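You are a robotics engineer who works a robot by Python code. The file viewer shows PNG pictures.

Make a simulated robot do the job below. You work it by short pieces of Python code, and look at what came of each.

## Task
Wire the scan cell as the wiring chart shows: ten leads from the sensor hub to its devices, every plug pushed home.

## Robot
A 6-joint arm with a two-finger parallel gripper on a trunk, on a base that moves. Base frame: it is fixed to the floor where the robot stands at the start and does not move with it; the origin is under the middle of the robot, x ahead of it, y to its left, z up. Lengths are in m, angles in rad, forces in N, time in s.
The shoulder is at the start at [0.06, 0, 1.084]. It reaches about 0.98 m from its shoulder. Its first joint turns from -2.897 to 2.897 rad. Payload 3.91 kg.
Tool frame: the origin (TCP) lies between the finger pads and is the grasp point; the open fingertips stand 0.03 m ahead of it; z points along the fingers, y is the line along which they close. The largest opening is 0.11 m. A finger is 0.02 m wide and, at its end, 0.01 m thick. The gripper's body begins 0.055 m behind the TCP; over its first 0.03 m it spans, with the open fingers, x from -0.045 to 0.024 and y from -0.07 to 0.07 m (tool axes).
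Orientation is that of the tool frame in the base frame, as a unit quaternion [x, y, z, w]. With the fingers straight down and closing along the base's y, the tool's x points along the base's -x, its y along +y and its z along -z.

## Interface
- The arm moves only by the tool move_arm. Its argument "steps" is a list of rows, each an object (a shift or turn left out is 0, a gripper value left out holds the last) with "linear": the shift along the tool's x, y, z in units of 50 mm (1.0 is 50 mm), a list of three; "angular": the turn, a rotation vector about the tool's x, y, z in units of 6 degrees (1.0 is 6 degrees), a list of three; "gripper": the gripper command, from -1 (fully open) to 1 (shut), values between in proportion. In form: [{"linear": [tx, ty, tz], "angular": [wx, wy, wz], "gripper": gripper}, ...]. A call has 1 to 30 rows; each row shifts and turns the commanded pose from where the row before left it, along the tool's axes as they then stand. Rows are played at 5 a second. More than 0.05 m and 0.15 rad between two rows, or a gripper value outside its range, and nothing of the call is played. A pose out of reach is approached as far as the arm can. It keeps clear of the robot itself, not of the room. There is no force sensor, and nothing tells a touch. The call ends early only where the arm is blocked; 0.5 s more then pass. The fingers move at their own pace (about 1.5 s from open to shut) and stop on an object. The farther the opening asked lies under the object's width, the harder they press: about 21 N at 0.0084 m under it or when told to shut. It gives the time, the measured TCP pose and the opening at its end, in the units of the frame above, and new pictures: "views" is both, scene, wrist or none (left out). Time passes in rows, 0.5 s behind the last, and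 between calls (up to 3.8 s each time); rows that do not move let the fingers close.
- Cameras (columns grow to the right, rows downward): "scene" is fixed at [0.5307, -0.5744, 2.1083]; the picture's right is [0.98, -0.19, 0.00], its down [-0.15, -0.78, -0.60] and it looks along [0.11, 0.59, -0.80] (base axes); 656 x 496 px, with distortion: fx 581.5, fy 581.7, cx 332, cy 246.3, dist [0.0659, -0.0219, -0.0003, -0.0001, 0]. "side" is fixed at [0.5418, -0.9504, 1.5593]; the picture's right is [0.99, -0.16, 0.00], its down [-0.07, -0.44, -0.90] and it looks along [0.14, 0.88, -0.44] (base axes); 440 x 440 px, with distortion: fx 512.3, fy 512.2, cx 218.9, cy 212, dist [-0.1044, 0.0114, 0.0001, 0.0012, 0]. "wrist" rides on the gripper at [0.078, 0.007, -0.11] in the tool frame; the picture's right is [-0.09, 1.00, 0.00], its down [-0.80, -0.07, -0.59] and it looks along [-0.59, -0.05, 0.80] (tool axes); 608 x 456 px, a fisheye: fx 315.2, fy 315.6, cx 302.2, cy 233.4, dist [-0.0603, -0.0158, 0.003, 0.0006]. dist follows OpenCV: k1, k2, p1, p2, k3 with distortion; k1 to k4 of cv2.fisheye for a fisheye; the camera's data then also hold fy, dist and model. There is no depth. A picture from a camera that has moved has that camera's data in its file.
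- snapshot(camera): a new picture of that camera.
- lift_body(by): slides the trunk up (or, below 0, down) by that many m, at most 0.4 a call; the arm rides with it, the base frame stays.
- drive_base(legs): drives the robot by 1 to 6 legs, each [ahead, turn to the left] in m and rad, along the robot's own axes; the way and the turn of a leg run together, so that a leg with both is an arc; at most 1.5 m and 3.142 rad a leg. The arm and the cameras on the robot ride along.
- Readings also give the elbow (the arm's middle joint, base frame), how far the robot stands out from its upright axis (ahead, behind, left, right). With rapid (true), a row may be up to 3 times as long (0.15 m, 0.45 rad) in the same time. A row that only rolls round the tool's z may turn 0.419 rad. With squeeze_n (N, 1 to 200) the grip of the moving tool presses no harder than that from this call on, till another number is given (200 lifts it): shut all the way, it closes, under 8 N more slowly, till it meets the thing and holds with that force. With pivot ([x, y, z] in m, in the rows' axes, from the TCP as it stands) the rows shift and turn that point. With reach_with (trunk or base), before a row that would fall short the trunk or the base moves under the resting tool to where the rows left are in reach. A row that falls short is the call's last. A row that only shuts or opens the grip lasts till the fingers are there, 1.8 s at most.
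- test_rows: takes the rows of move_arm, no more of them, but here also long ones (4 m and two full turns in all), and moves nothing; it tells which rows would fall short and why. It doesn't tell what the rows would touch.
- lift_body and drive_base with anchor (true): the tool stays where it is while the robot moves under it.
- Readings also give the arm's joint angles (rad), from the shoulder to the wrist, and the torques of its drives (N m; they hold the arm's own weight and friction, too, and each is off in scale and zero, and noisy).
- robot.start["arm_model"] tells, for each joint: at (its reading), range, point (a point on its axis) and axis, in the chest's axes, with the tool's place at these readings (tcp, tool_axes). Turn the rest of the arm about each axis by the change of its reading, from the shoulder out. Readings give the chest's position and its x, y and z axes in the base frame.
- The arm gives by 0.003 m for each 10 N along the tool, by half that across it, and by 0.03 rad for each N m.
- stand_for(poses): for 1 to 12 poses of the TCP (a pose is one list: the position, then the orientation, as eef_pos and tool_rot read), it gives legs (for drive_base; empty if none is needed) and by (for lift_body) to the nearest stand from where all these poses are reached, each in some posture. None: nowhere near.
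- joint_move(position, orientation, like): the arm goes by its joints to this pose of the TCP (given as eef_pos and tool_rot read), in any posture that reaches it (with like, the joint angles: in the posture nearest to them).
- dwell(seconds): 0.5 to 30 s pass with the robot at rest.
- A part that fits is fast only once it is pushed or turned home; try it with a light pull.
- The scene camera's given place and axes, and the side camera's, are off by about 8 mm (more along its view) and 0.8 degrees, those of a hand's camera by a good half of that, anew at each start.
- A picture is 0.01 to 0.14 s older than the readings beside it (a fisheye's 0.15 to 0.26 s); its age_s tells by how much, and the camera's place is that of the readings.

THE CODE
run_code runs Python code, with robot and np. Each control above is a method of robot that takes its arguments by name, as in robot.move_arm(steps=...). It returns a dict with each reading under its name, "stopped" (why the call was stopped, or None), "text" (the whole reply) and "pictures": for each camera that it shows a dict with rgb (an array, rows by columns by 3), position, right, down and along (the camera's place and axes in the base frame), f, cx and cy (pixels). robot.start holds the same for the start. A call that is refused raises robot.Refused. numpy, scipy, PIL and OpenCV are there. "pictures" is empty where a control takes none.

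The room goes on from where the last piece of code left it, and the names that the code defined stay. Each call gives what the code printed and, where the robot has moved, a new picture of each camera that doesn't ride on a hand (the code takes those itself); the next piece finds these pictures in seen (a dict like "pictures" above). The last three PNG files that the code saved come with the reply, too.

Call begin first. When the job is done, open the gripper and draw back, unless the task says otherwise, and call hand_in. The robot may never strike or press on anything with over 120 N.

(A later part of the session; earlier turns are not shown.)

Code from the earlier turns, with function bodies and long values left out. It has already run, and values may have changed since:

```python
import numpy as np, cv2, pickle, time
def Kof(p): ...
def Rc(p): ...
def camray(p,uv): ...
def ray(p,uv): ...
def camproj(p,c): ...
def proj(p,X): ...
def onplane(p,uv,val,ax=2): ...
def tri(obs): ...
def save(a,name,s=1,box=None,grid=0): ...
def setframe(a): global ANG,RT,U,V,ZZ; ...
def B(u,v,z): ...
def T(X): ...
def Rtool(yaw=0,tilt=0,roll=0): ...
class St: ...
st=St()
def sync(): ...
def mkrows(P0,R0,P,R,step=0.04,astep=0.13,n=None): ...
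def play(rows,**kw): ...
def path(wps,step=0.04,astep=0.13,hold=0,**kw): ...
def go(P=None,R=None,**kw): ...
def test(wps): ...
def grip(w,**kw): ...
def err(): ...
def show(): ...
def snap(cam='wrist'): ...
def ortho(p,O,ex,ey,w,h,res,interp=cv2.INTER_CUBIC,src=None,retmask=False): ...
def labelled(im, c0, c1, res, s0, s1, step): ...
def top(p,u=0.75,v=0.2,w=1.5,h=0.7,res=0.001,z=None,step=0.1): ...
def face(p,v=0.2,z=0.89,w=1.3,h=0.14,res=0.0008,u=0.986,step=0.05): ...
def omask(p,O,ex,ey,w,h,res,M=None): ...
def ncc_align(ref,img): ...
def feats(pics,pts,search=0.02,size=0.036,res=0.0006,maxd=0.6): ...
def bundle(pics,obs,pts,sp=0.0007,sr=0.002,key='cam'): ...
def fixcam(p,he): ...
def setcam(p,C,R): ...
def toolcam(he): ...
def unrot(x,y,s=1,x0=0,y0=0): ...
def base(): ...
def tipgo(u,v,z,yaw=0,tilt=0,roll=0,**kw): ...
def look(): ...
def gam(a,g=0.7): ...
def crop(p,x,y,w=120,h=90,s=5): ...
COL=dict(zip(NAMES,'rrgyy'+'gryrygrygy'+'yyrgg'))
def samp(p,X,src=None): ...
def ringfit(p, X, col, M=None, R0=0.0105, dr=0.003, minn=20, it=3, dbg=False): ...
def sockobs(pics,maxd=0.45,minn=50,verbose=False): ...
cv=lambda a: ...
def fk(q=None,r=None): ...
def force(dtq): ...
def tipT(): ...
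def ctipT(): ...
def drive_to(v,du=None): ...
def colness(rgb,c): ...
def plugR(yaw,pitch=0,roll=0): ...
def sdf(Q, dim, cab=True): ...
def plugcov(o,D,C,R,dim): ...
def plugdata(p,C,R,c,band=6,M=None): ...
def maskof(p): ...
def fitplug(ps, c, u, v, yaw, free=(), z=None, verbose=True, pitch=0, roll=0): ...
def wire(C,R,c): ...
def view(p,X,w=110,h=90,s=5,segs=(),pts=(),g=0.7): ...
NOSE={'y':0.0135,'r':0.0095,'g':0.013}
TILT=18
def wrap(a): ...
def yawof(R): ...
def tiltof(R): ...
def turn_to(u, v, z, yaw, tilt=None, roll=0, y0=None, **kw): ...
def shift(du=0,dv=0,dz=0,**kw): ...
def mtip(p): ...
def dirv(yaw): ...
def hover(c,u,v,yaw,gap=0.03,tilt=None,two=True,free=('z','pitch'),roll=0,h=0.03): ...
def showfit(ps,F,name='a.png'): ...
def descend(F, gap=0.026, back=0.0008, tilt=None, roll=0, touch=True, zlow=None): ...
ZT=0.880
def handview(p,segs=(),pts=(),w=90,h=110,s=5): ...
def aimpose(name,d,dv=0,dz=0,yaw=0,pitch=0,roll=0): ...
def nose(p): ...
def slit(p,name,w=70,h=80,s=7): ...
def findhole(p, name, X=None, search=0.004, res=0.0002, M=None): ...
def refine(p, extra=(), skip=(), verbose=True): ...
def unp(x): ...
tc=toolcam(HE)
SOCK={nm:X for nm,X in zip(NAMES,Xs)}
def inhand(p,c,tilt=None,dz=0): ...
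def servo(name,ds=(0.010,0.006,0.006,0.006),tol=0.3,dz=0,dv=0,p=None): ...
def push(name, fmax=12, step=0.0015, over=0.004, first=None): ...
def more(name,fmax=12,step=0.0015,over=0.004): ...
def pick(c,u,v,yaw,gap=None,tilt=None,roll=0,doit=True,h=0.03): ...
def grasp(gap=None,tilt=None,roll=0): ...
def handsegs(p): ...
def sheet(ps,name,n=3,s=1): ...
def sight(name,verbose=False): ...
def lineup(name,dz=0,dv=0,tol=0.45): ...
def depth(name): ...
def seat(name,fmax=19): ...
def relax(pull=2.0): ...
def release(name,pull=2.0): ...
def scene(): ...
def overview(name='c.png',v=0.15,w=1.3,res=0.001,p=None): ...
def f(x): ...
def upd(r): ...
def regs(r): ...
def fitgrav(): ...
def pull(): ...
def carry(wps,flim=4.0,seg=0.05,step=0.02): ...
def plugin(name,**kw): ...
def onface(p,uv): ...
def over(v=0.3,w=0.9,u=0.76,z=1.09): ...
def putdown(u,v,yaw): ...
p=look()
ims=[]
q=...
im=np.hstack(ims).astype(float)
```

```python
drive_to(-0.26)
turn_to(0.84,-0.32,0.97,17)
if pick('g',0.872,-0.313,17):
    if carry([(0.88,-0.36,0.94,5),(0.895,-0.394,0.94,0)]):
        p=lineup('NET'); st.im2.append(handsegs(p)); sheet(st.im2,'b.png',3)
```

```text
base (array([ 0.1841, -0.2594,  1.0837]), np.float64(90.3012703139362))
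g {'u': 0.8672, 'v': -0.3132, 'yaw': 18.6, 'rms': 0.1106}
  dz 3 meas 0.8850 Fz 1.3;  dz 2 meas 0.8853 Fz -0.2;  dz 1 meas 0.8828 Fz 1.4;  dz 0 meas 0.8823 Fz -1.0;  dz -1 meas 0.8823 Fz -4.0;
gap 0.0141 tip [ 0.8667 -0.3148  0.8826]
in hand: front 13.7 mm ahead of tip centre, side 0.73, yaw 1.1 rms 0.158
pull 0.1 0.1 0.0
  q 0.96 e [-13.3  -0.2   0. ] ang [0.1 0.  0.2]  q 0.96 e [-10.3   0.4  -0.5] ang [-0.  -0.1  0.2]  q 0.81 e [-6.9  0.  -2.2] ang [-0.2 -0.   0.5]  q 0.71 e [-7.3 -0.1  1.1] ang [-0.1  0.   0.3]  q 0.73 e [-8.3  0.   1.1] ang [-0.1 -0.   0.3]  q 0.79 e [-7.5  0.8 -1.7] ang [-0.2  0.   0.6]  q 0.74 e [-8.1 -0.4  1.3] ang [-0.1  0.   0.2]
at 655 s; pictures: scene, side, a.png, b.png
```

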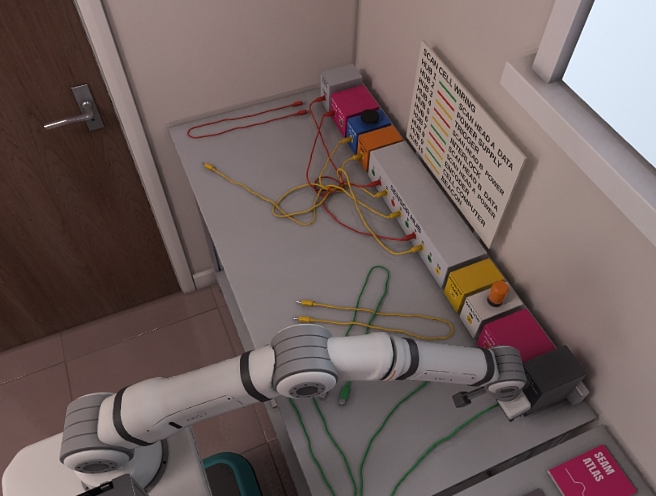

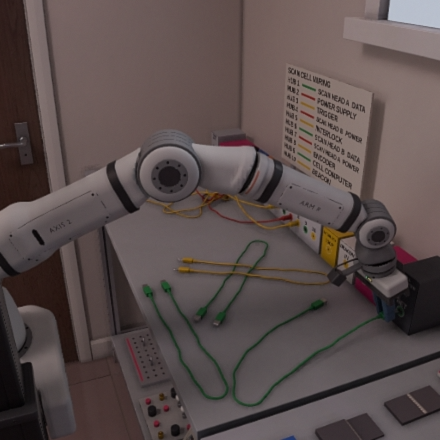

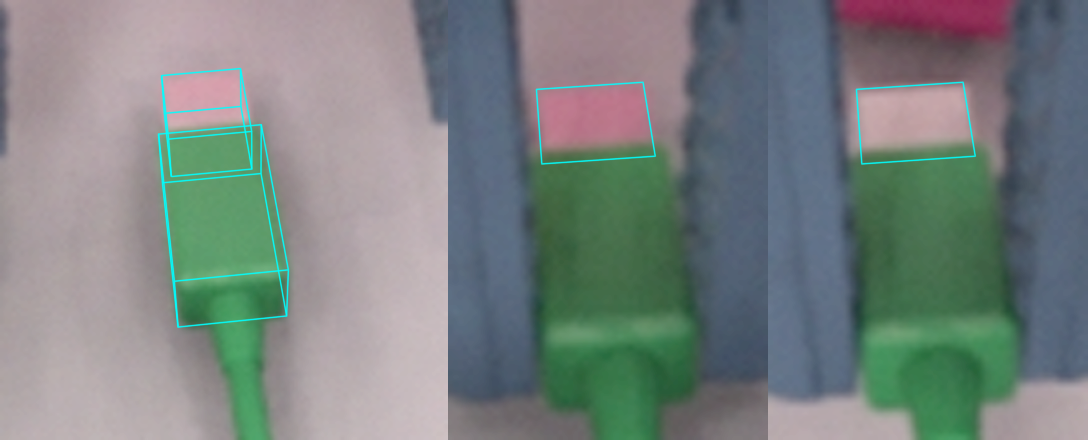

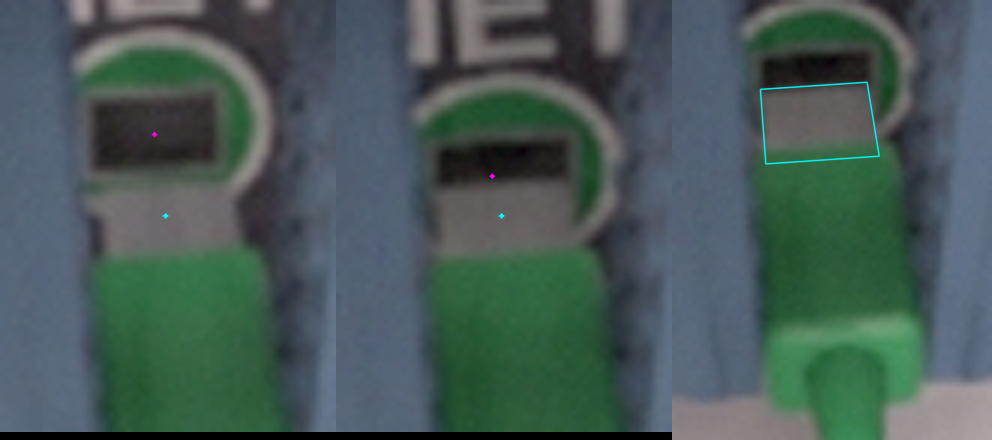

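```python
lib=r'''
def sight(name,verbose=False):
    p=look();M=maskof(p).copy();h=st.h
    w,hh=(0.0065,0.0046) if h['c']=='g' else (0.003,0.003)
    P=np.array([h['C']+h['R']@np.array([x,y,z]) for x in(-0.01,NOSE[h['c']]) for y in(-w,w) for z in(-hh,hh)])
    cv2.fillConvexPoly(M,cv2.convexHull(np.round(proj(tc,P)).astype(np.int32)),0)
    Xh,q=findhole(p,name,M=M)
    refine(p,[(name,proj(p,Xh))] if q>0.75 else [],verbose=verbose)
    e=T(nose(p)-SOCK[name])*1000;ax=T(p['Rm']@st.h['R'][:,0]);ay=T(p['Rm']@st.h['R'][:,1])
    ang=np.degrees([np.arctan2(ax[1],ax[0]),np.arcsin(ax[2]),np.arcsin(ay[2])])
    print('  q %.2f e'%q,e.round(1),end='');p['e']=e;p['q']=q;p['ang']=ang
    return p
def lineup(name,dz=0,dv=0,tol=0.45,start=True):
    g=COL[name]=='g';d0,d1=(0.012,0.010) if g else (0.010,0.007)
    if start: go(*aimpose(name,0.028,dz=0.004),step=0.02,astep=0.08)
    go(*aimpose(name,0.016 if g else 0.014),step=0.008,hold=2);p=sight(name);first=p
    for k in range(7):
        e=p['e']-[0,dv,dz]
        if k>=2 and np.abs(e[1:]).max()<tol: break
        gn=0.8 if k<2 else 0.6
        shift(max(-(d0 if k==0 else d1)-e[0]/1000,0) if k<2 else 0,-gn*e[1]/1000,-gn*e[2]/1000,step=0.003,hold=2);p=sight(name)
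    print(' ang',p['ang'].round(1));st.sp=p;st.im2=[slit(p,name,56,72,6)];sheet(st.im2,'b.png',2)
    return p
'''
open('lib15.py','w').write(lib); exec(lib)
p=lineup('NET',start=False)
if p['q']>0.8: print(seat('NET'))
```

```text
q 0.96 e [-15.3   1.3  -0.7]  q 0.97 e [-11.9  -0.3   0.8]  q 0.97 e [-10.5  -0.1   0.1] ang [ 0.  -0.1  0.1]
  -1>-2.4 F-0 | 0>-2.6 F-1 | 1>0.4 F-0 | 3>1.6 F1 | 4>3.8 F3 | 6>5.3 F2 | 7>5.1 F3 | 9>5.4 F5 | 10>6.0 F6 | 12>6.7 F10 | 13>10.6 F8 | 15>10.8 F8 | 16>11.2 F10 | 18>11.3 F15 | 19>11.3 F17 | 21>12.9 F19 | 22>13.2 F24
  depth [12.01 -0.48 -0.58] F [23.6 -1.   0.2]
True
at 667 s; pictures: scene, side, b.png
```

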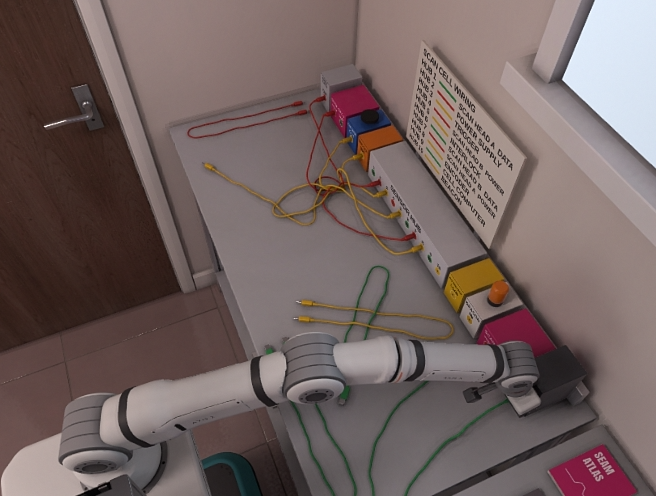

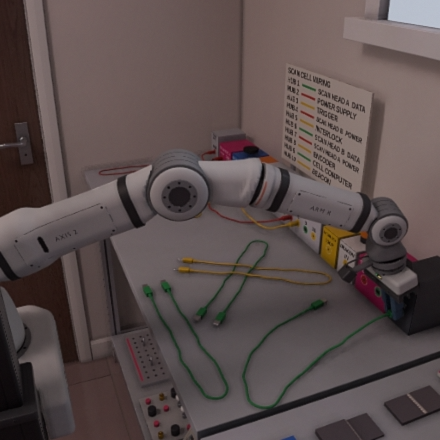

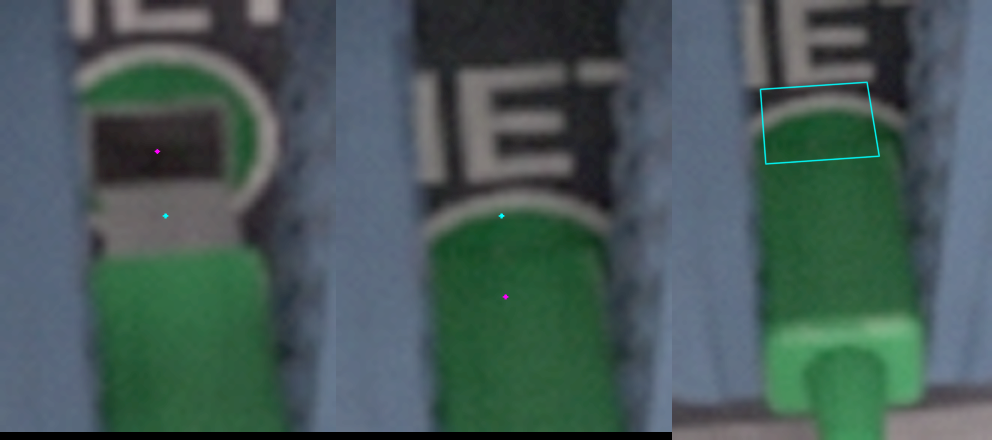

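```python
NOSE['g']=0.013
if release('NET'):
    st.free=True
    turn_to(0.925,-0.385,0.96,-45,15,hold=2); q=look(); refine(q)
    st.im2.append(view(q,SOCK['NET']-U*0.012,w=96,h=86,s=5)); sheet(st.im2[3:],'b.png',3)
```

```text
easing F 20 14 9 4 1 -2 -2 -4
  depth under pull [11.72 -0.7  -0.06]
  refine ['BPW', 'BDT'] dP [-0.  -0.9  0.3] dR [-0.02 -0.    0.01] res px 0.27
at 676 s; pictures: scene, side, b.png
```

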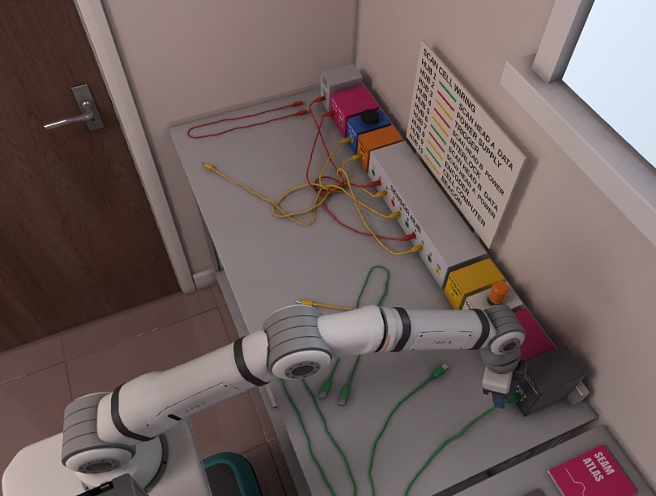

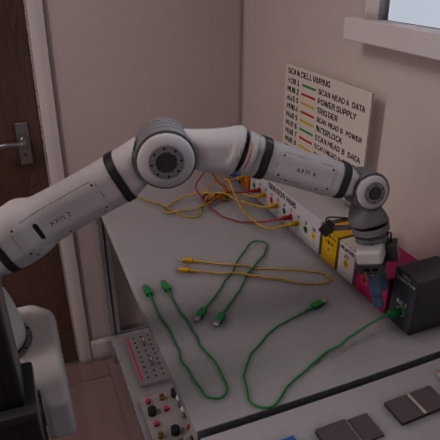

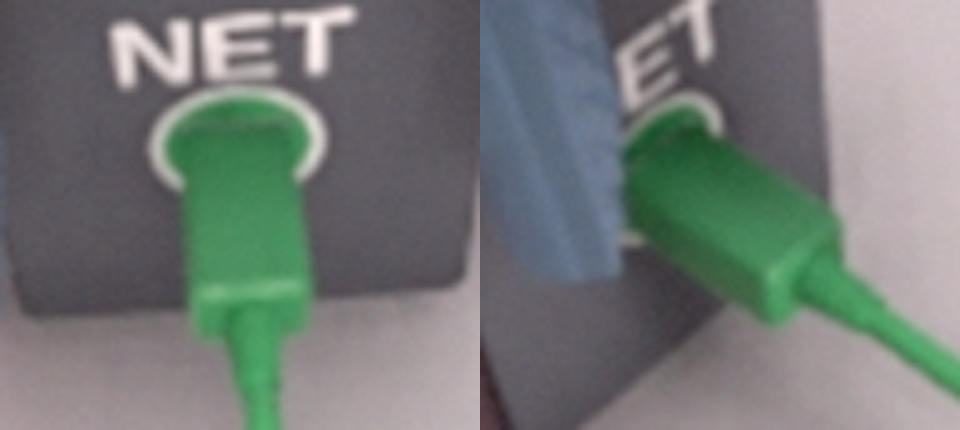

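```python
NOSE['g']=0.0125
turn_to(0.85,-0.3,1.0,0); drive_to(-0.18)
turn_to(0.68,-0.08,1.0,80); turn_to(0.63,-0.03,0.95,150,y0=80)
if pick('y',0.629,-0.029,151):
    if carry([(0.66,-0.10,0.97,100),(0.72,-0.19,0.97,40),(0.80,-0.20,0.96,0),(0.895,-0.197,0.945,0)]):
        if plugin('BCN'): p=over(v=-0.15,w=0.8)
```

```text
base (array([ 0.1829, -0.182 ,  1.0847]), np.float64(90.27207114735732))
y {'u': 0.6288, 'v': -0.0291, 'yaw': 151.3, 'rms': 0.1126}
  dz 3 meas 0.8884 Fz 0.9;  dz 2 meas 0.8873 Fz -0.2;  dz 1 meas 0.8874 Fz 1.0;  dz 0 meas 0.8858 Fz -0.0;  dz -1 meas 0.8858 Fz 0.4;  dz -2 meas 0.8839 Fz 0.6;  dz -3 meas 0.8834 Fz -0.8;  dz -4 meas 0.8833 Fz -2.8;
gap 0.0111 tip [ 0.6295 -0.0305  0.883 ]
in hand: front 15.5 mm ahead of tip centre, side -0.22, yaw -0.5 rms 0.134
pull 0.4 0.4 0.4 0.2 0.2 0.5 0.1 0.5 0.3
  q 0.99 e [-15.    1.5  -1.1]  q 0.98 e [-9.9 -0.3  1. ]  q 0.99 e [-7.   0.5 -1.2]  q 0.98 e [-7.   0.5 -0.5]  q 0.99 e [-5.9 -0.   0.2] ang [-0.2  0.1 -0.1]
  -2>-2.2 F0 | 0>1.1 F-0 | 1>1.7 F1 | 3>2.3 F2 | 4>4.2 F2 | 6>3.7 F4 | 8>6.8 F3 | 9>7.3 F4 | 10>7.4 F5 | 12>7.9 F8 | 14>9.3 F10 | 15>9.6 F11 | 16>9.9 F8 | 18>12.2 F8 | 20>12.7 F11 | 21>13.2 F16 | 22>13.4 F21
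  depth [13.35 -0.02 -0.02] F [20.8 -1.4 -1.3]
  easing F 16 11 6 6 3 1 -2 -4
  depth under pull [13.41  0.16  0.  ]
at 729 s; pictures: scene, side, a.png, b.png, c.png
```

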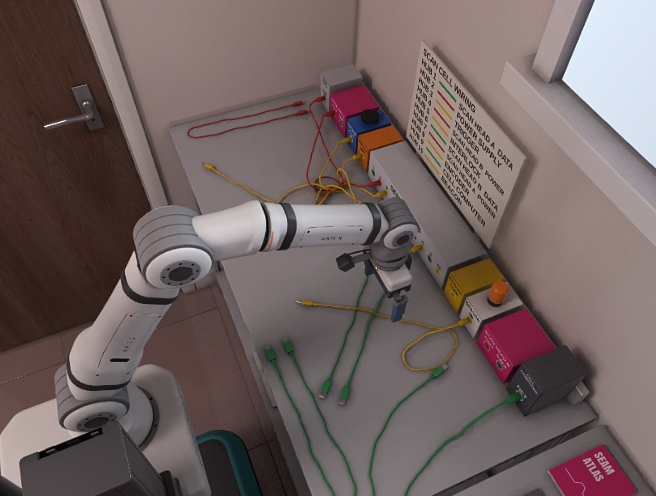

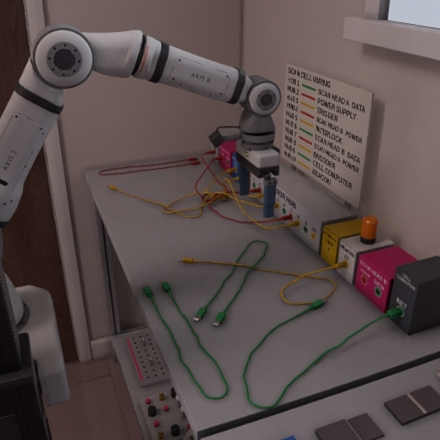

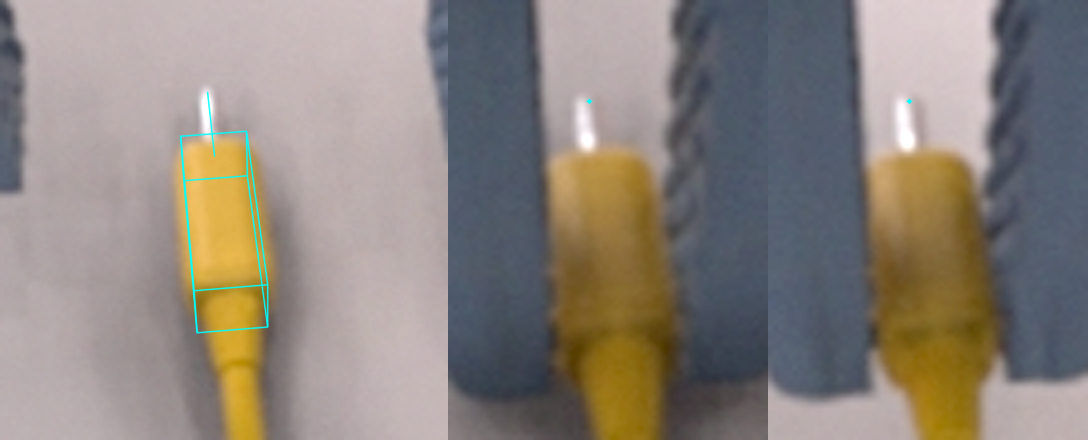

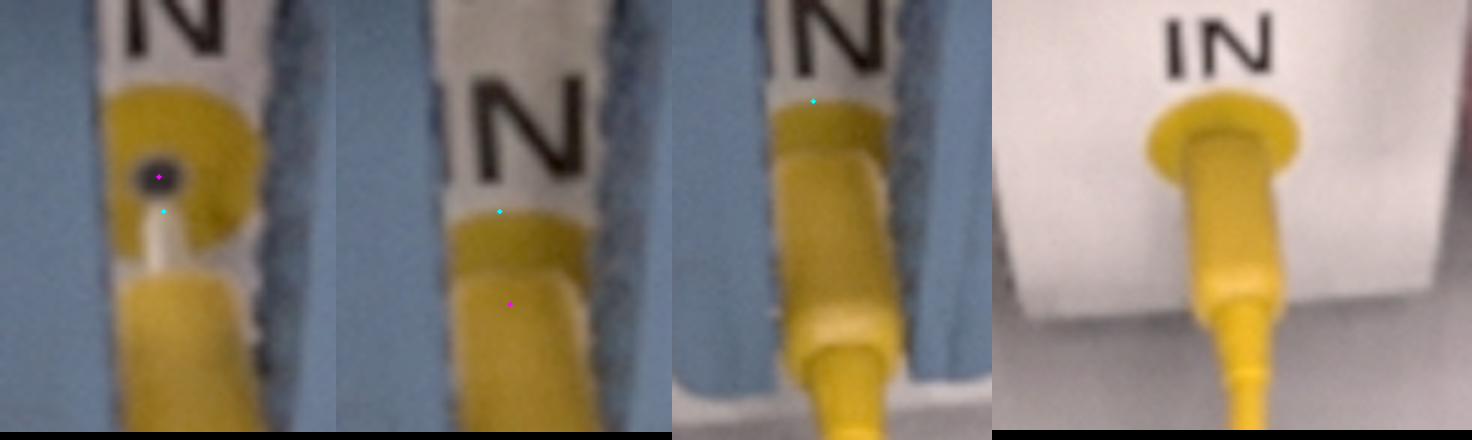

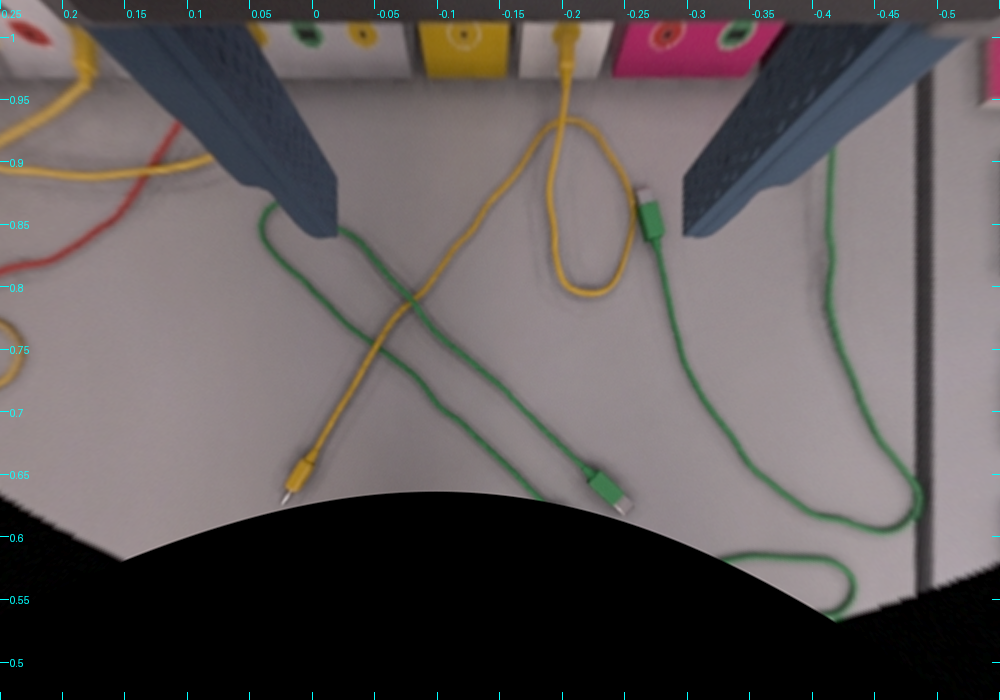

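```python
drive_to(-0.14)
turn_to(0.66,-0.21,1.0,-70); turn_to(0.64,-0.235,0.95,-135,y0=-70)
if pick('g',0.638,-0.235,-135):
    if carry([(0.69,-0.17,1.02,-100),(0.73,0.02,1.05,-40),(0.73,0.12,0.99,0),(0.895,0.11,0.95,0)]):
        lineup('H6')
        if st.sp['q']>0.8: print(seat('H6',fmax=27))
```

```text
base (array([ 0.183 , -0.1374,  1.0836]), np.float64(90.19562774055366))
g {'u': 0.6389, 'v': -0.2345, 'yaw': -133.6, 'rms': 0.1172}
  dz 3 meas 0.8869 Fz -0.4;  dz 2 meas 0.8857 Fz -0.0;  dz 1 meas 0.8857 Fz -0.9;  dz 0 meas 0.8841 Fz -0.4;  dz -1 meas 0.8834 Fz -2.5;
gap 0.014 tip [ 0.6394 -0.2332  0.8827]
in hand: front 13.5 mm ahead of tip centre, side 0.11, yaw 0.3 rms 0.156
pull 0.2 0.3 0.3 0.6 0.4 0.4 1.0 0.4 0.8 0.1 0.1 0.3 0.2 0.2
  q 0.89 e [-17.3   1.1  -1.1]  q 0.94 e [-12.    0.4  -0.9]  q 0.97 e [-9.1 -0.8  0.7]  q 0.97 e [-8.7  0.2  0.4] ang [ 0.2 -0.1  0.3]
  -1>-5.0 F0 | 0>-2.1 F0 | 2>1.0 F0 | 3>1.0 F1 | 5>1.5 F2 | 6>2.0 F3 | 8>6.5 F3 | 9>5.9 F4 | 11>6.9 F6 | 12>7.5 F9 | 14>7.9 F11 | 15>11.3 F9 | 17>11.4 F8 | 18>11.7 F10 | 20>11.7 F12 | 21>11.9 F16 | 23>12.0 F22 | 24>12.2 F23 | 26>14.8 F25
  depth [13.49  0.3  -0.73] F [24.6  0.1 -0. ]
True
at 774 s; pictures: scene, side, a.png, b.png
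```

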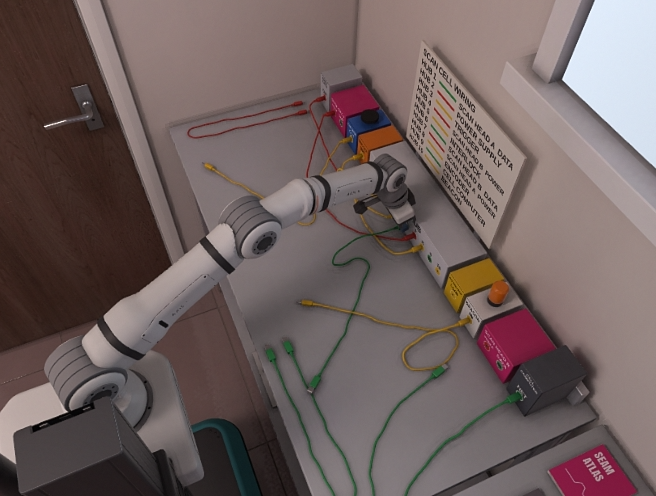

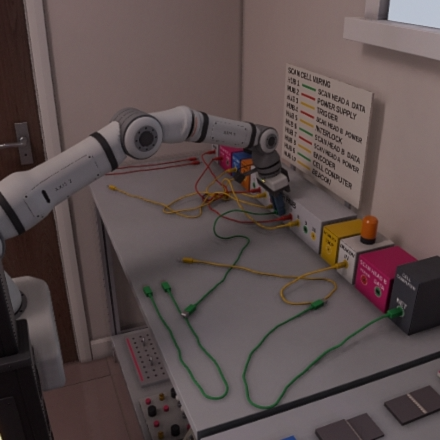

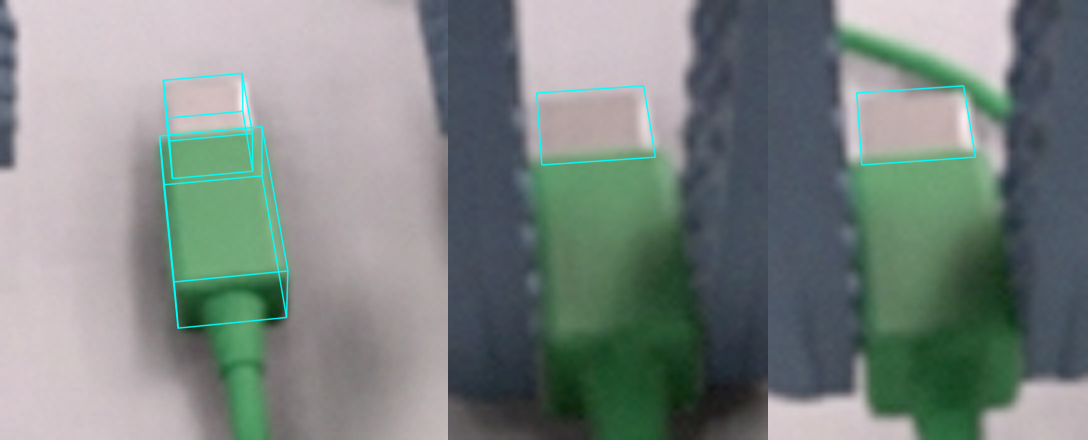

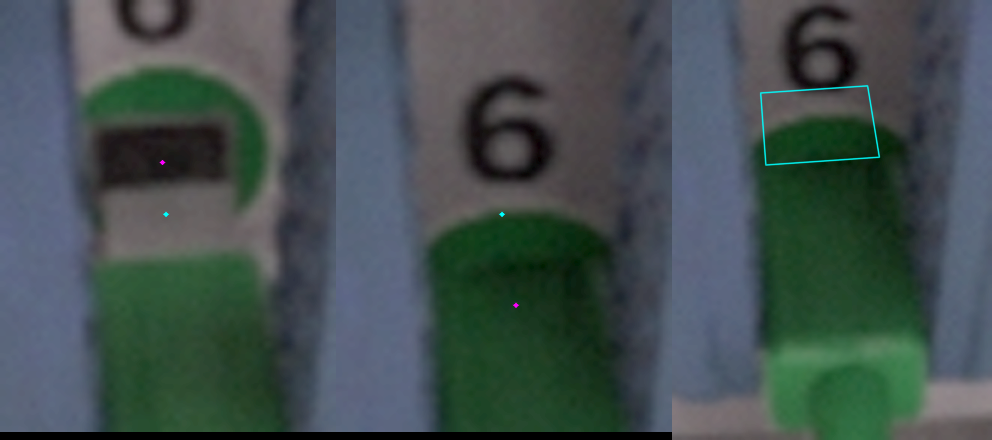

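```python
if release('H6'):
    st.free=True; p=over(v=-0.12,w=0.8,u=0.72)
```

```text
easing F 22 16 11 5 3 -0 -1 -4
  depth under pull [14.12  0.35 -0.6 ]
at 786 s; pictures: scene, side, b.png, c.png
```

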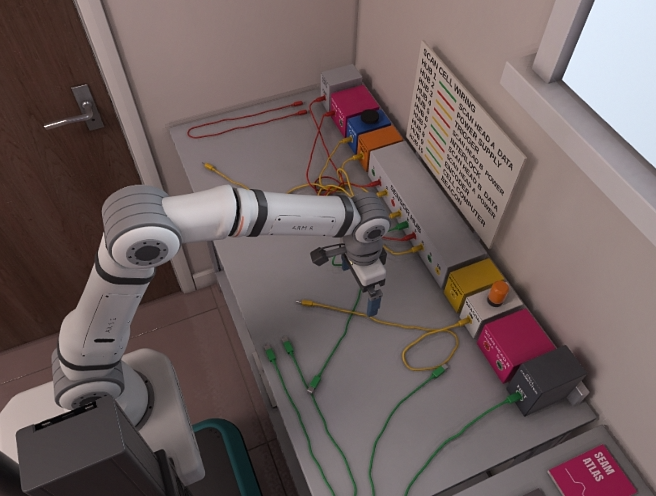

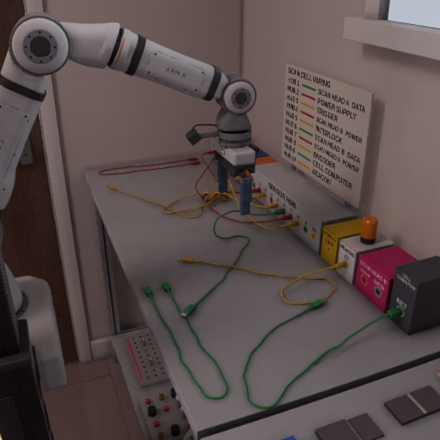

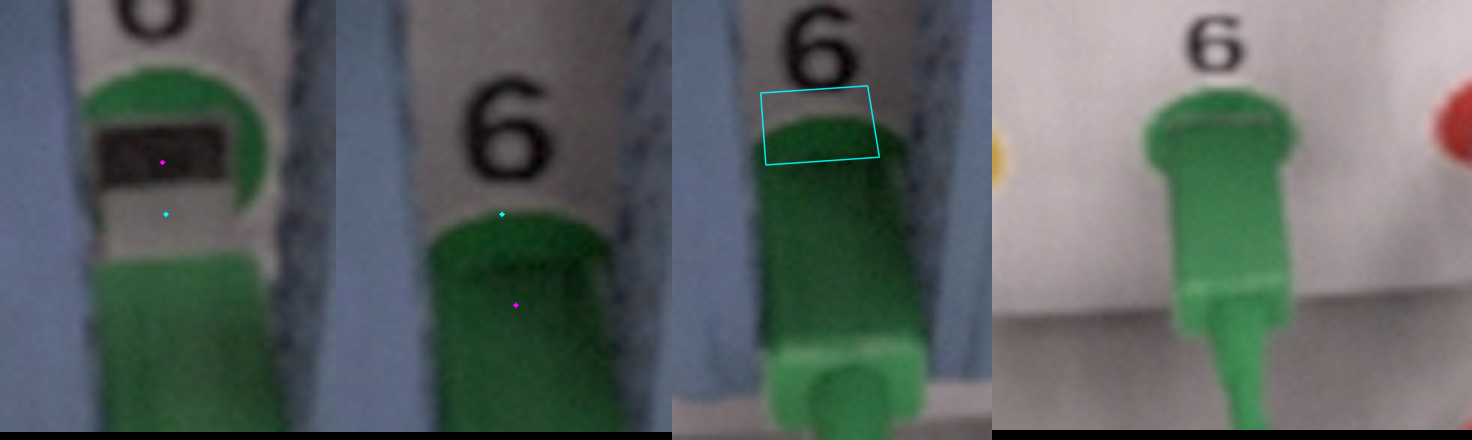

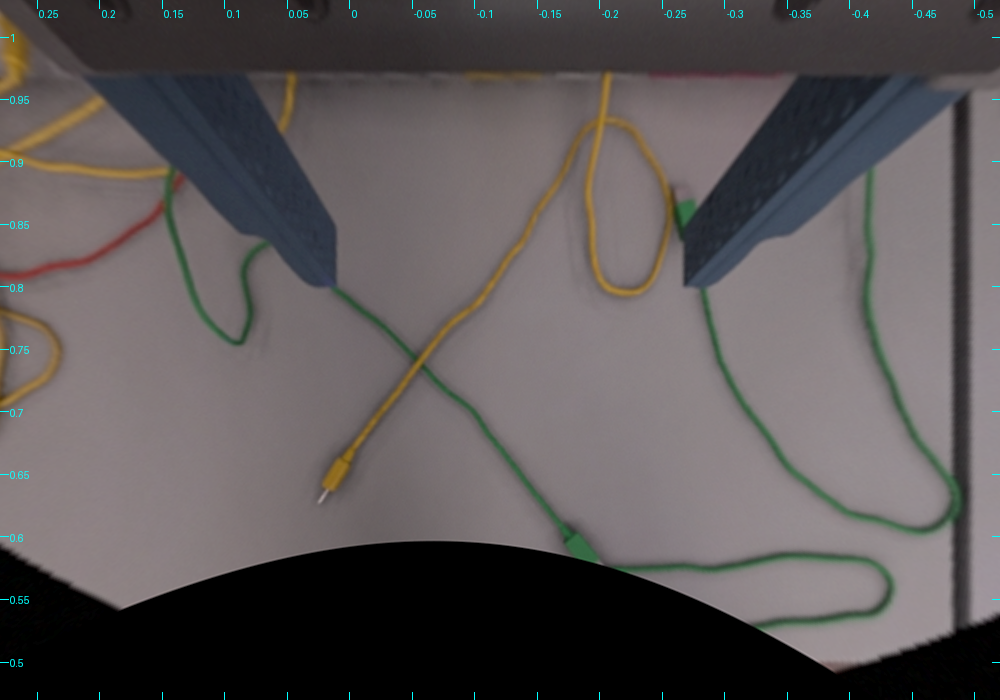

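```python
turn_to(0.67,-0.02,1.0,80); turn_to(0.65,0.01,0.95,147,y0=80)
if pick('y',0.651,0.010,147):
    if carry([(0.59,0.05,0.93,147),(0.67,-0.04,1.0,90),(0.77,-0.10,1.0,20),(0.84,-0.07,0.96,0),(0.895,-0.05,0.945,0)]):
        if plugin('H10'): p=over(v=-0.15,w=0.8,u=0.72)
```

```text
y {'u': 0.6507, 'v': 0.0096, 'yaw': 148.3, 'rms': 0.1103}
  dz 3 meas 0.8854 Fz -0.7;  dz 2 meas 0.8854 Fz -0.1;  dz 1 meas 0.8846 Fz -0.5;  dz 0 meas 0.8847 Fz 0.2;  dz -1 meas 0.8832 Fz -0.7;  dz -2 meas 0.8832 Fz -4.2;
gap 0.0111 tip [0.6489 0.0114 0.8836]
in hand: front 12.4 mm ahead of tip centre, side -0.16, yaw -0.5 rms 0.122
pull 0.5 0.3 0.4 0.4 0.7 0.5 0.0 0.8 1.0 0.3 0.3 0.2
  q 0.99 e [-16.1   0.3  -2.2]  q 0.99 e [-9.3  0.2  0.6]  q 0.99 e [-6.5  0.2 -1.6]  q 0.99 e [-6.4  0.1 -0.2] ang [0. 0. 0.]
  -2>-2.9 F0 | 0>-1.9 F-0 | 2>0.0 F1 | 3>2.4 F0 | 4>2.9 F2 | 6>1.9 F3 | 8>6.1 F3 | 9>6.1 F3 | 10>6.6 F4 | 12>7.1 F5 | 14>7.0 F7 | 15>8.5 F10 | 16>9.8 F9 | 18>13.0 F8 | 20>13.3 F9 | 21>13.4 F15 | 22>13.5 F19 | 24>13.3 F22
  depth [13.15  0.1  -0.01] F [22.   0.8 -1.2]
  easing F 19 13 8 3 3 1 -2 -7
  depth under pull [13.26  0.06  0.08]
at 840 s; pictures: scene, side, a.png, b.png, c.png
```

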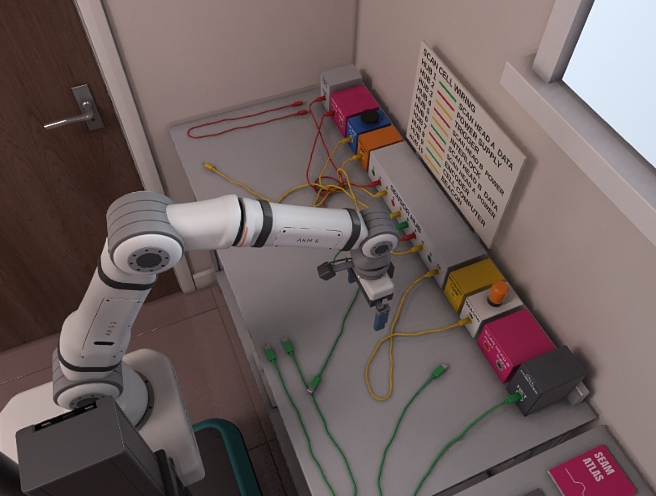

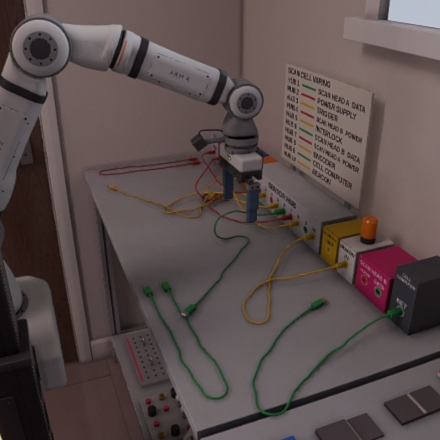

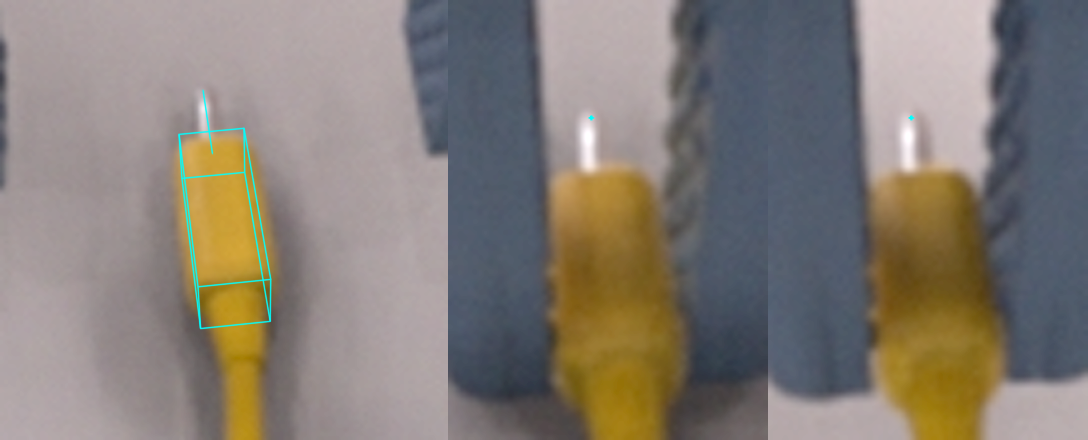

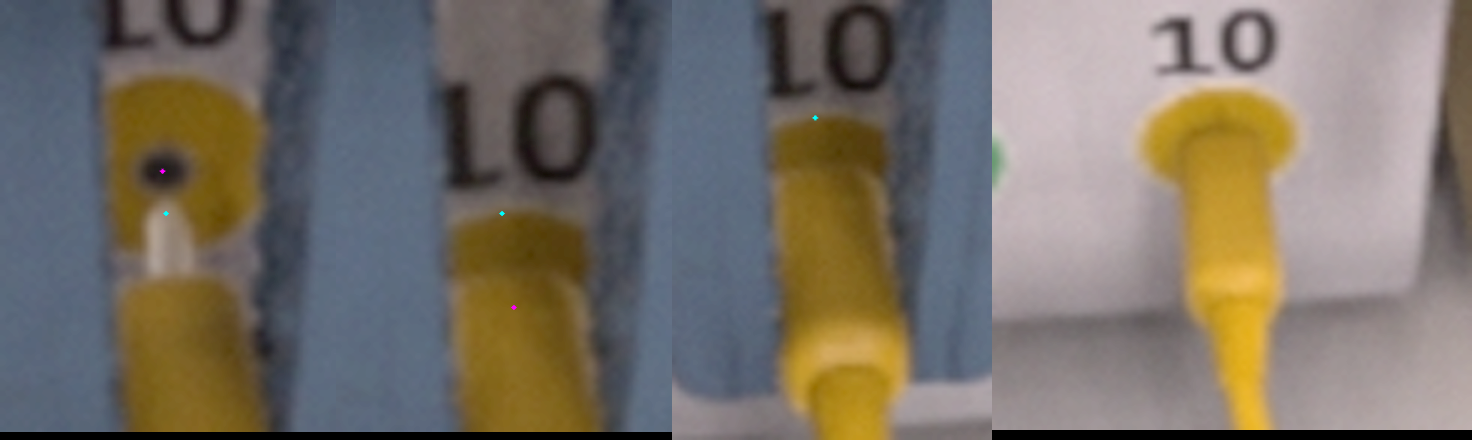

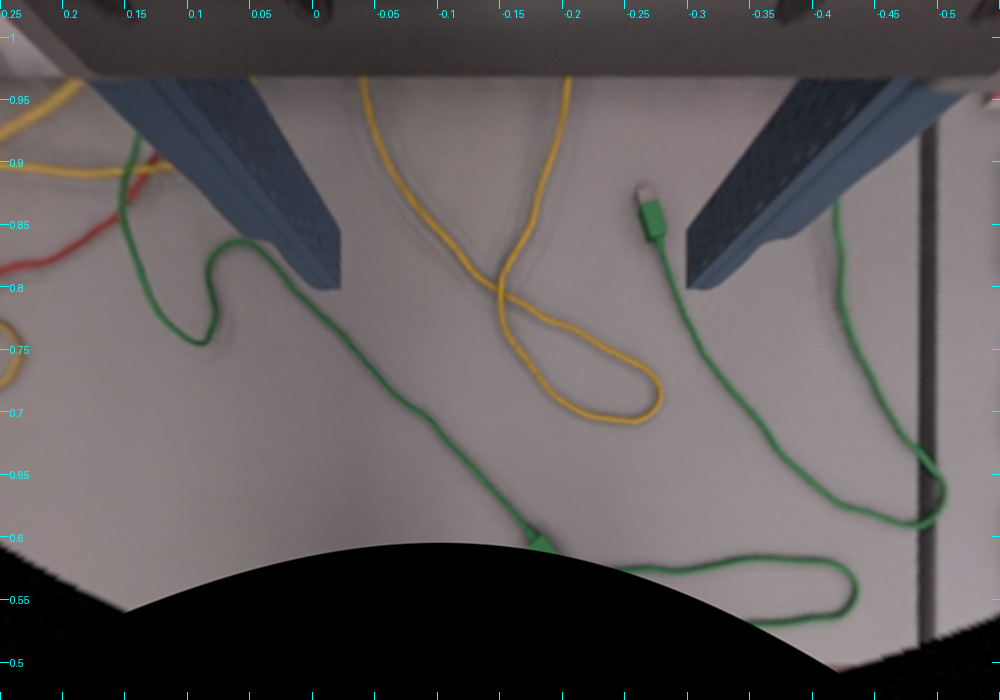

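```python
turn_to(0.83,-0.27,0.98,18)
if pick('g',0.854,-0.272,18):
    if carry([(0.84,-0.2,0.98,18),(0.83,-0.02,0.975,10),(0.895,-0.01,0.95,0)]):
        if plugin('H9'):
            turn_to(0.85,-0.05,1.0,0); grip(0.05); turn_to(0.62,-0.17,0.99,-60); turn_to(0.59,-0.185,0.95,-135,y0=-60)
            pick('g',0.59,-0.185,-135,doit=False)
```

```text
g {'u': 0.853, 'v': -0.2711, 'yaw': 18.1, 'rms': 0.1108}
  dz 3 meas 0.8871 Fz -1.2;  dz 2 meas 0.8846 Fz -0.8;  dz 1 meas 0.8849 Fz -0.2;  dz 0 meas 0.8836 Fz -0.7;  dz -1 meas 0.8840 Fz -1.1;  dz -2 meas 0.8816 Fz -1.7;  dz -3 meas 0.8816 Fz -5.8;
gap 0.0139 tip [ 0.8513 -0.2728  0.8826]
in hand: front 16.6 mm ahead of tip centre, side 0.36, yaw 0.3 rms 0.161
pull 0.4 0.3 0.5 0.4 0.4 0.7 0.2 0.2
  q 0.96 e [-20.4   0.8  -4.5]  q 0.97 e [-10.7  -1.3   0.5]  q 0.96 e [-9.7  0.8  0.2]  q 0.97 e [-8.8  0.3 -0.1] ang [ 0.4 -0.1 -0. ]
  -2>-3.8 F0 | 0>-1.7 F0 | 1>0.4 F1 | 3>1.6 F2 | 4>1.9 F3 | 6>4.4 F3 | 7>5.0 F5 | 9>5.9 F6 | 11>6.3 F8 | 12>8.0 F10 | 13>9.8 F8 | 15>10.3 F8 | 17>11.6 F10 | 18>11.7 F14 | 20>11.8 F16 | 21>12.1 F21
  depth [11.42  0.38 -0.78] F [21.4  1.   0. ]
  easing F 17 11 6 5 3 -1 -3
  depth under pull [12.05  0.14 -0.89]
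g {'u': 0.5881, 'v': -0.1869, 'yaw': -141.6, 'rms': 0.1799}
g {'u': 0.5875, 'v': -0.1858, 'yaw': -141.9, 'rms': 0.1744}
not gripping
at 890 s; pictures: scene, side, b.png, a.png
```

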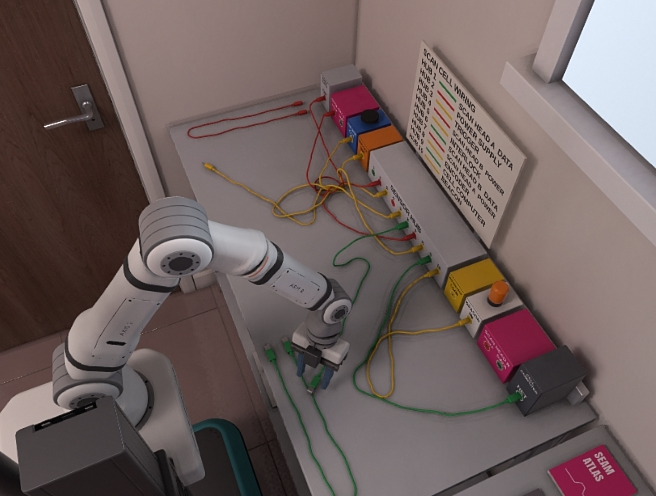

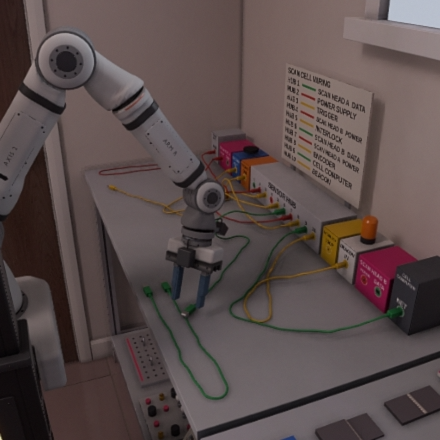

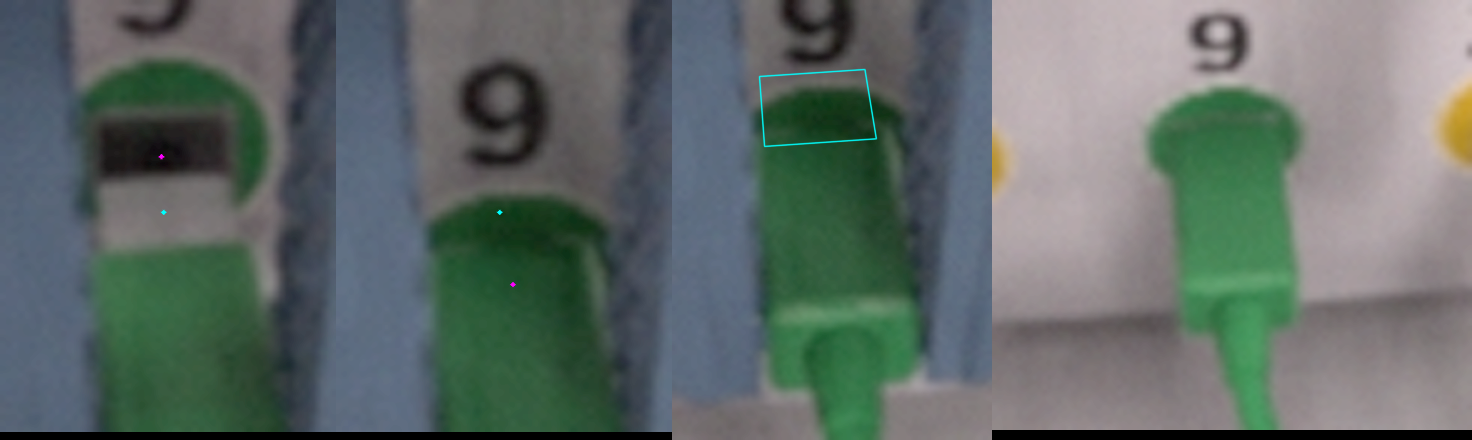

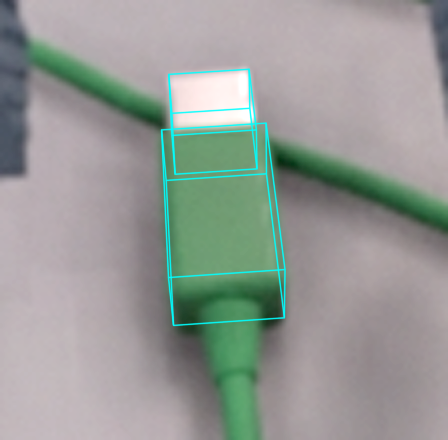

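```python
if grasp():
    carry([(0.62,-0.13,0.94,-90),(0.625,-0.10,0.92,-70)])
    putdown(0.625,-0.10,-70)
    pick('g',0.625,-0.10,-70)
```

```text
dz 3 meas 0.8861 Fz 0.9;  dz 2 meas 0.8856 Fz 0.1;  dz 1 meas 0.8856 Fz 0.6;  dz 0 meas 0.8834 Fz 0.2;  dz -1 meas 0.8839 Fz 0.4;  dz -2 meas 0.8835 Fz -4.2;
gap 0.014 tip [ 0.5893 -0.1875  0.8833]
in hand: front 13.9 mm ahead of tip centre, side -0.12, yaw -0.7 rms 0.212
pull 0.4 0.1 0.2
g {'u': 0.6336, 'v': -0.1018, 'yaw': -108.9, 'rms': 0.6244}
g {'u': 0.6407, 'v': -0.1011, 'yaw': -48.3, 'rms': 0.6113}
not gripping
at 910 s; pictures: scene, side, a.png
```

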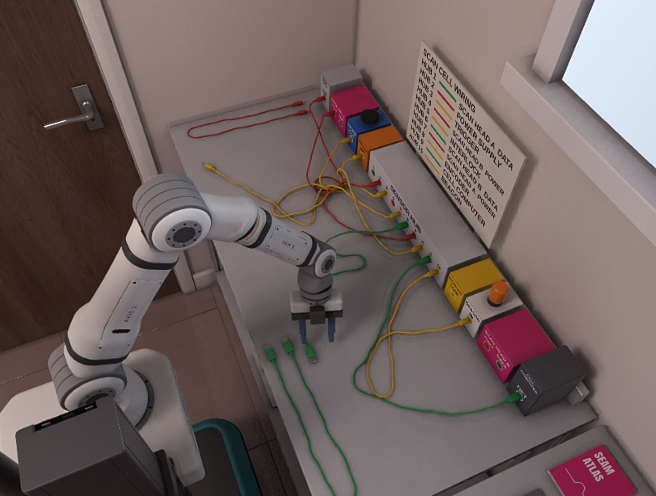

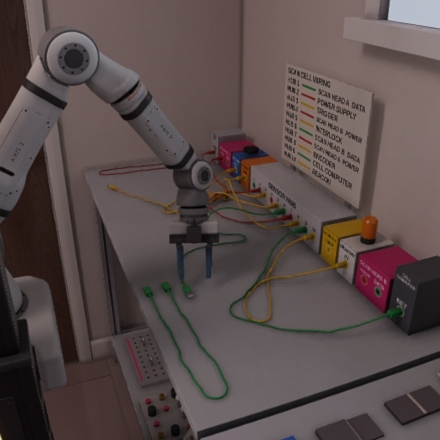

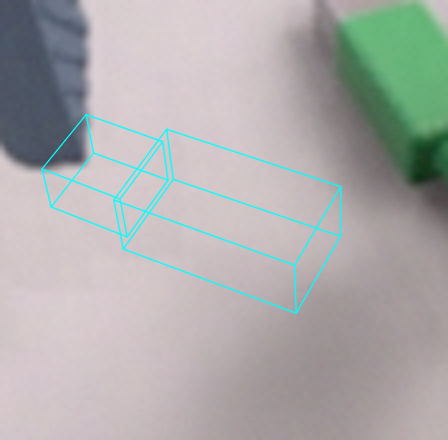

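```python
turn_to(0.61,-0.14,0.95,-90,5); grip(0.11); upd(robot.dwell(seconds=1)); p=look()
save(gam(top(p,u=0.62,v=-0.10,w=0.2,h=0.2,res=0.0004,z=ZT+0.009,step=0.02)),'a.png')
```

```text
at 913 s; pictures: scene, side, a.png
```

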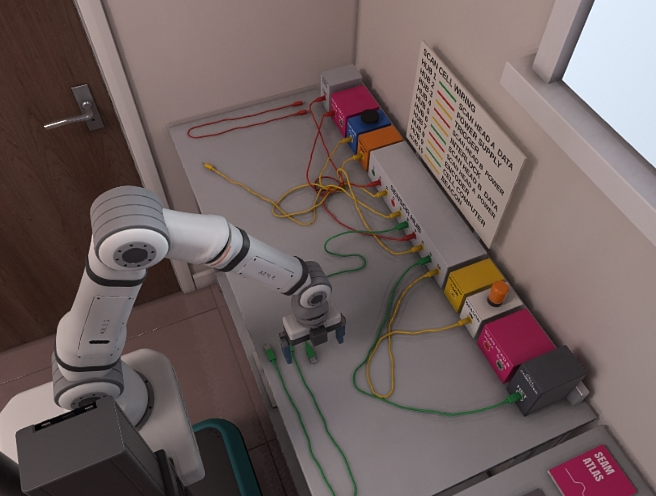

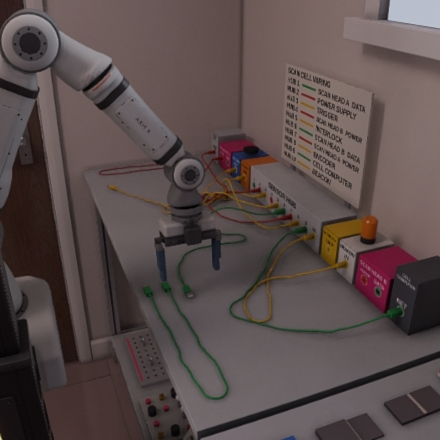

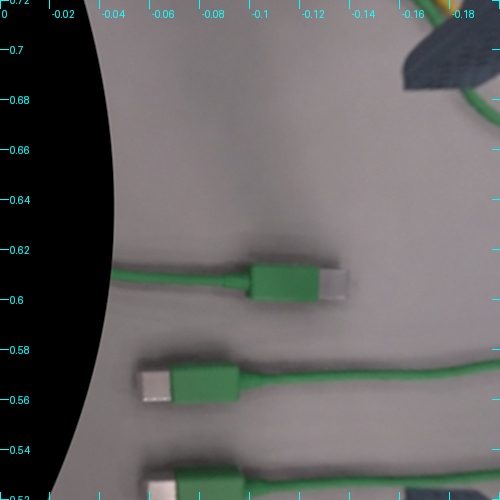

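```python
def pick(c,u,v,yaw,gap=None,tilt=None,roll=0,doit=True,h=0.03):
    tilt=TILT if tilt is None else tilt
    if abs(st.gap-0.05)>0.003: grip(0.05)
    turn_to(u,v,ZT+h,yaw,tilt,roll,hold=2);p=look();st.hp=[p]
    F=fitplug([p],c,u,v,yaw)
    if F['rms']<0.25 and (np.hypot(F['u']-u,F['v']-v)>0.005 or abs(F['yaw']-yaw)>6):
        turn_to(F['u'],F['v'],ZT+h,F['yaw'],tilt,roll,hold=2);p=look();st.hp=[p];F=fitplug([p],c,F['u'],F['v'],F['yaw'])
    st.F=F;st.im=[view(p,F['C']-F['R'][:,0]*.012,w=112,h=110,s=4,segs=wire(F['C'],F['R'],c))]
    if F['rms']>0.17 or not doit: print('not gripping'); sheet(st.im+[gam(np.rot90(p['rgb'],2))],'a.png',2); return False
    return grasp(gap,tilt,roll)
if pick('g',0.606,-0.113,-92):
    if carry([(0.68,-0.16,0.98,-70),(0.80,-0.30,0.98,-15),(0.895,-0.32,0.95,0)]):
        if plugin('BDT'): p=over(v=-0.15,w=0.8,u=0.75)
```

```text
g {'u': 0.6059, 'v': -0.1161, 'yaw': -91.6, 'rms': 0.1365}
  dz 3 meas 0.8854 Fz -1.0;  dz 2 meas 0.8839 Fz 0.4;  dz 1 meas 0.8841 Fz -0.1;  dz 0 meas 0.8831 Fz -1.2;  dz -1 meas 0.8830 Fz -4.0;
gap 0.0139 tip [ 0.6048 -0.1148  0.8828]
in hand: front 12.5 mm ahead of tip centre, side 0.06, yaw 0.2 rms 0.161
pull 0.4 0.1 0.2 0.3 0.5 0.2 0.2 0.3 0.2 0.1
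  q 0.96 e [-19.2   0.2  -6.5]  q 0.96 e [-11.   -0.9   0.4]  q 0.96 e [-10.4   0.1  -0.1] ang [ 0.1 -0.2  0.2]
  -2>-1.9 F-0 | 0>-0.4 F-0 | 1>0.8 F1 | 3>1.4 F2 | 4>3.5 F3 | 6>4.1 F2 | 7>4.7 F3 | 9>7.0 F6 | 11>7.3 F7 | 12>6.6 F10 | 13>10.0 F8 | 15>11.8 F8 | 16>12.5 F10 | 18>12.6 F13 | 19>12.8 F20
  depth [11.86 -0.11  0.1 ] F [20.1 -0.3 -0.2]
  easing F 14 12 3 4 1 -3
  depth under pull [11.85 -0.14  0.38]
at 957 s; pictures: scene, side, a.png, b.png, c.png
```

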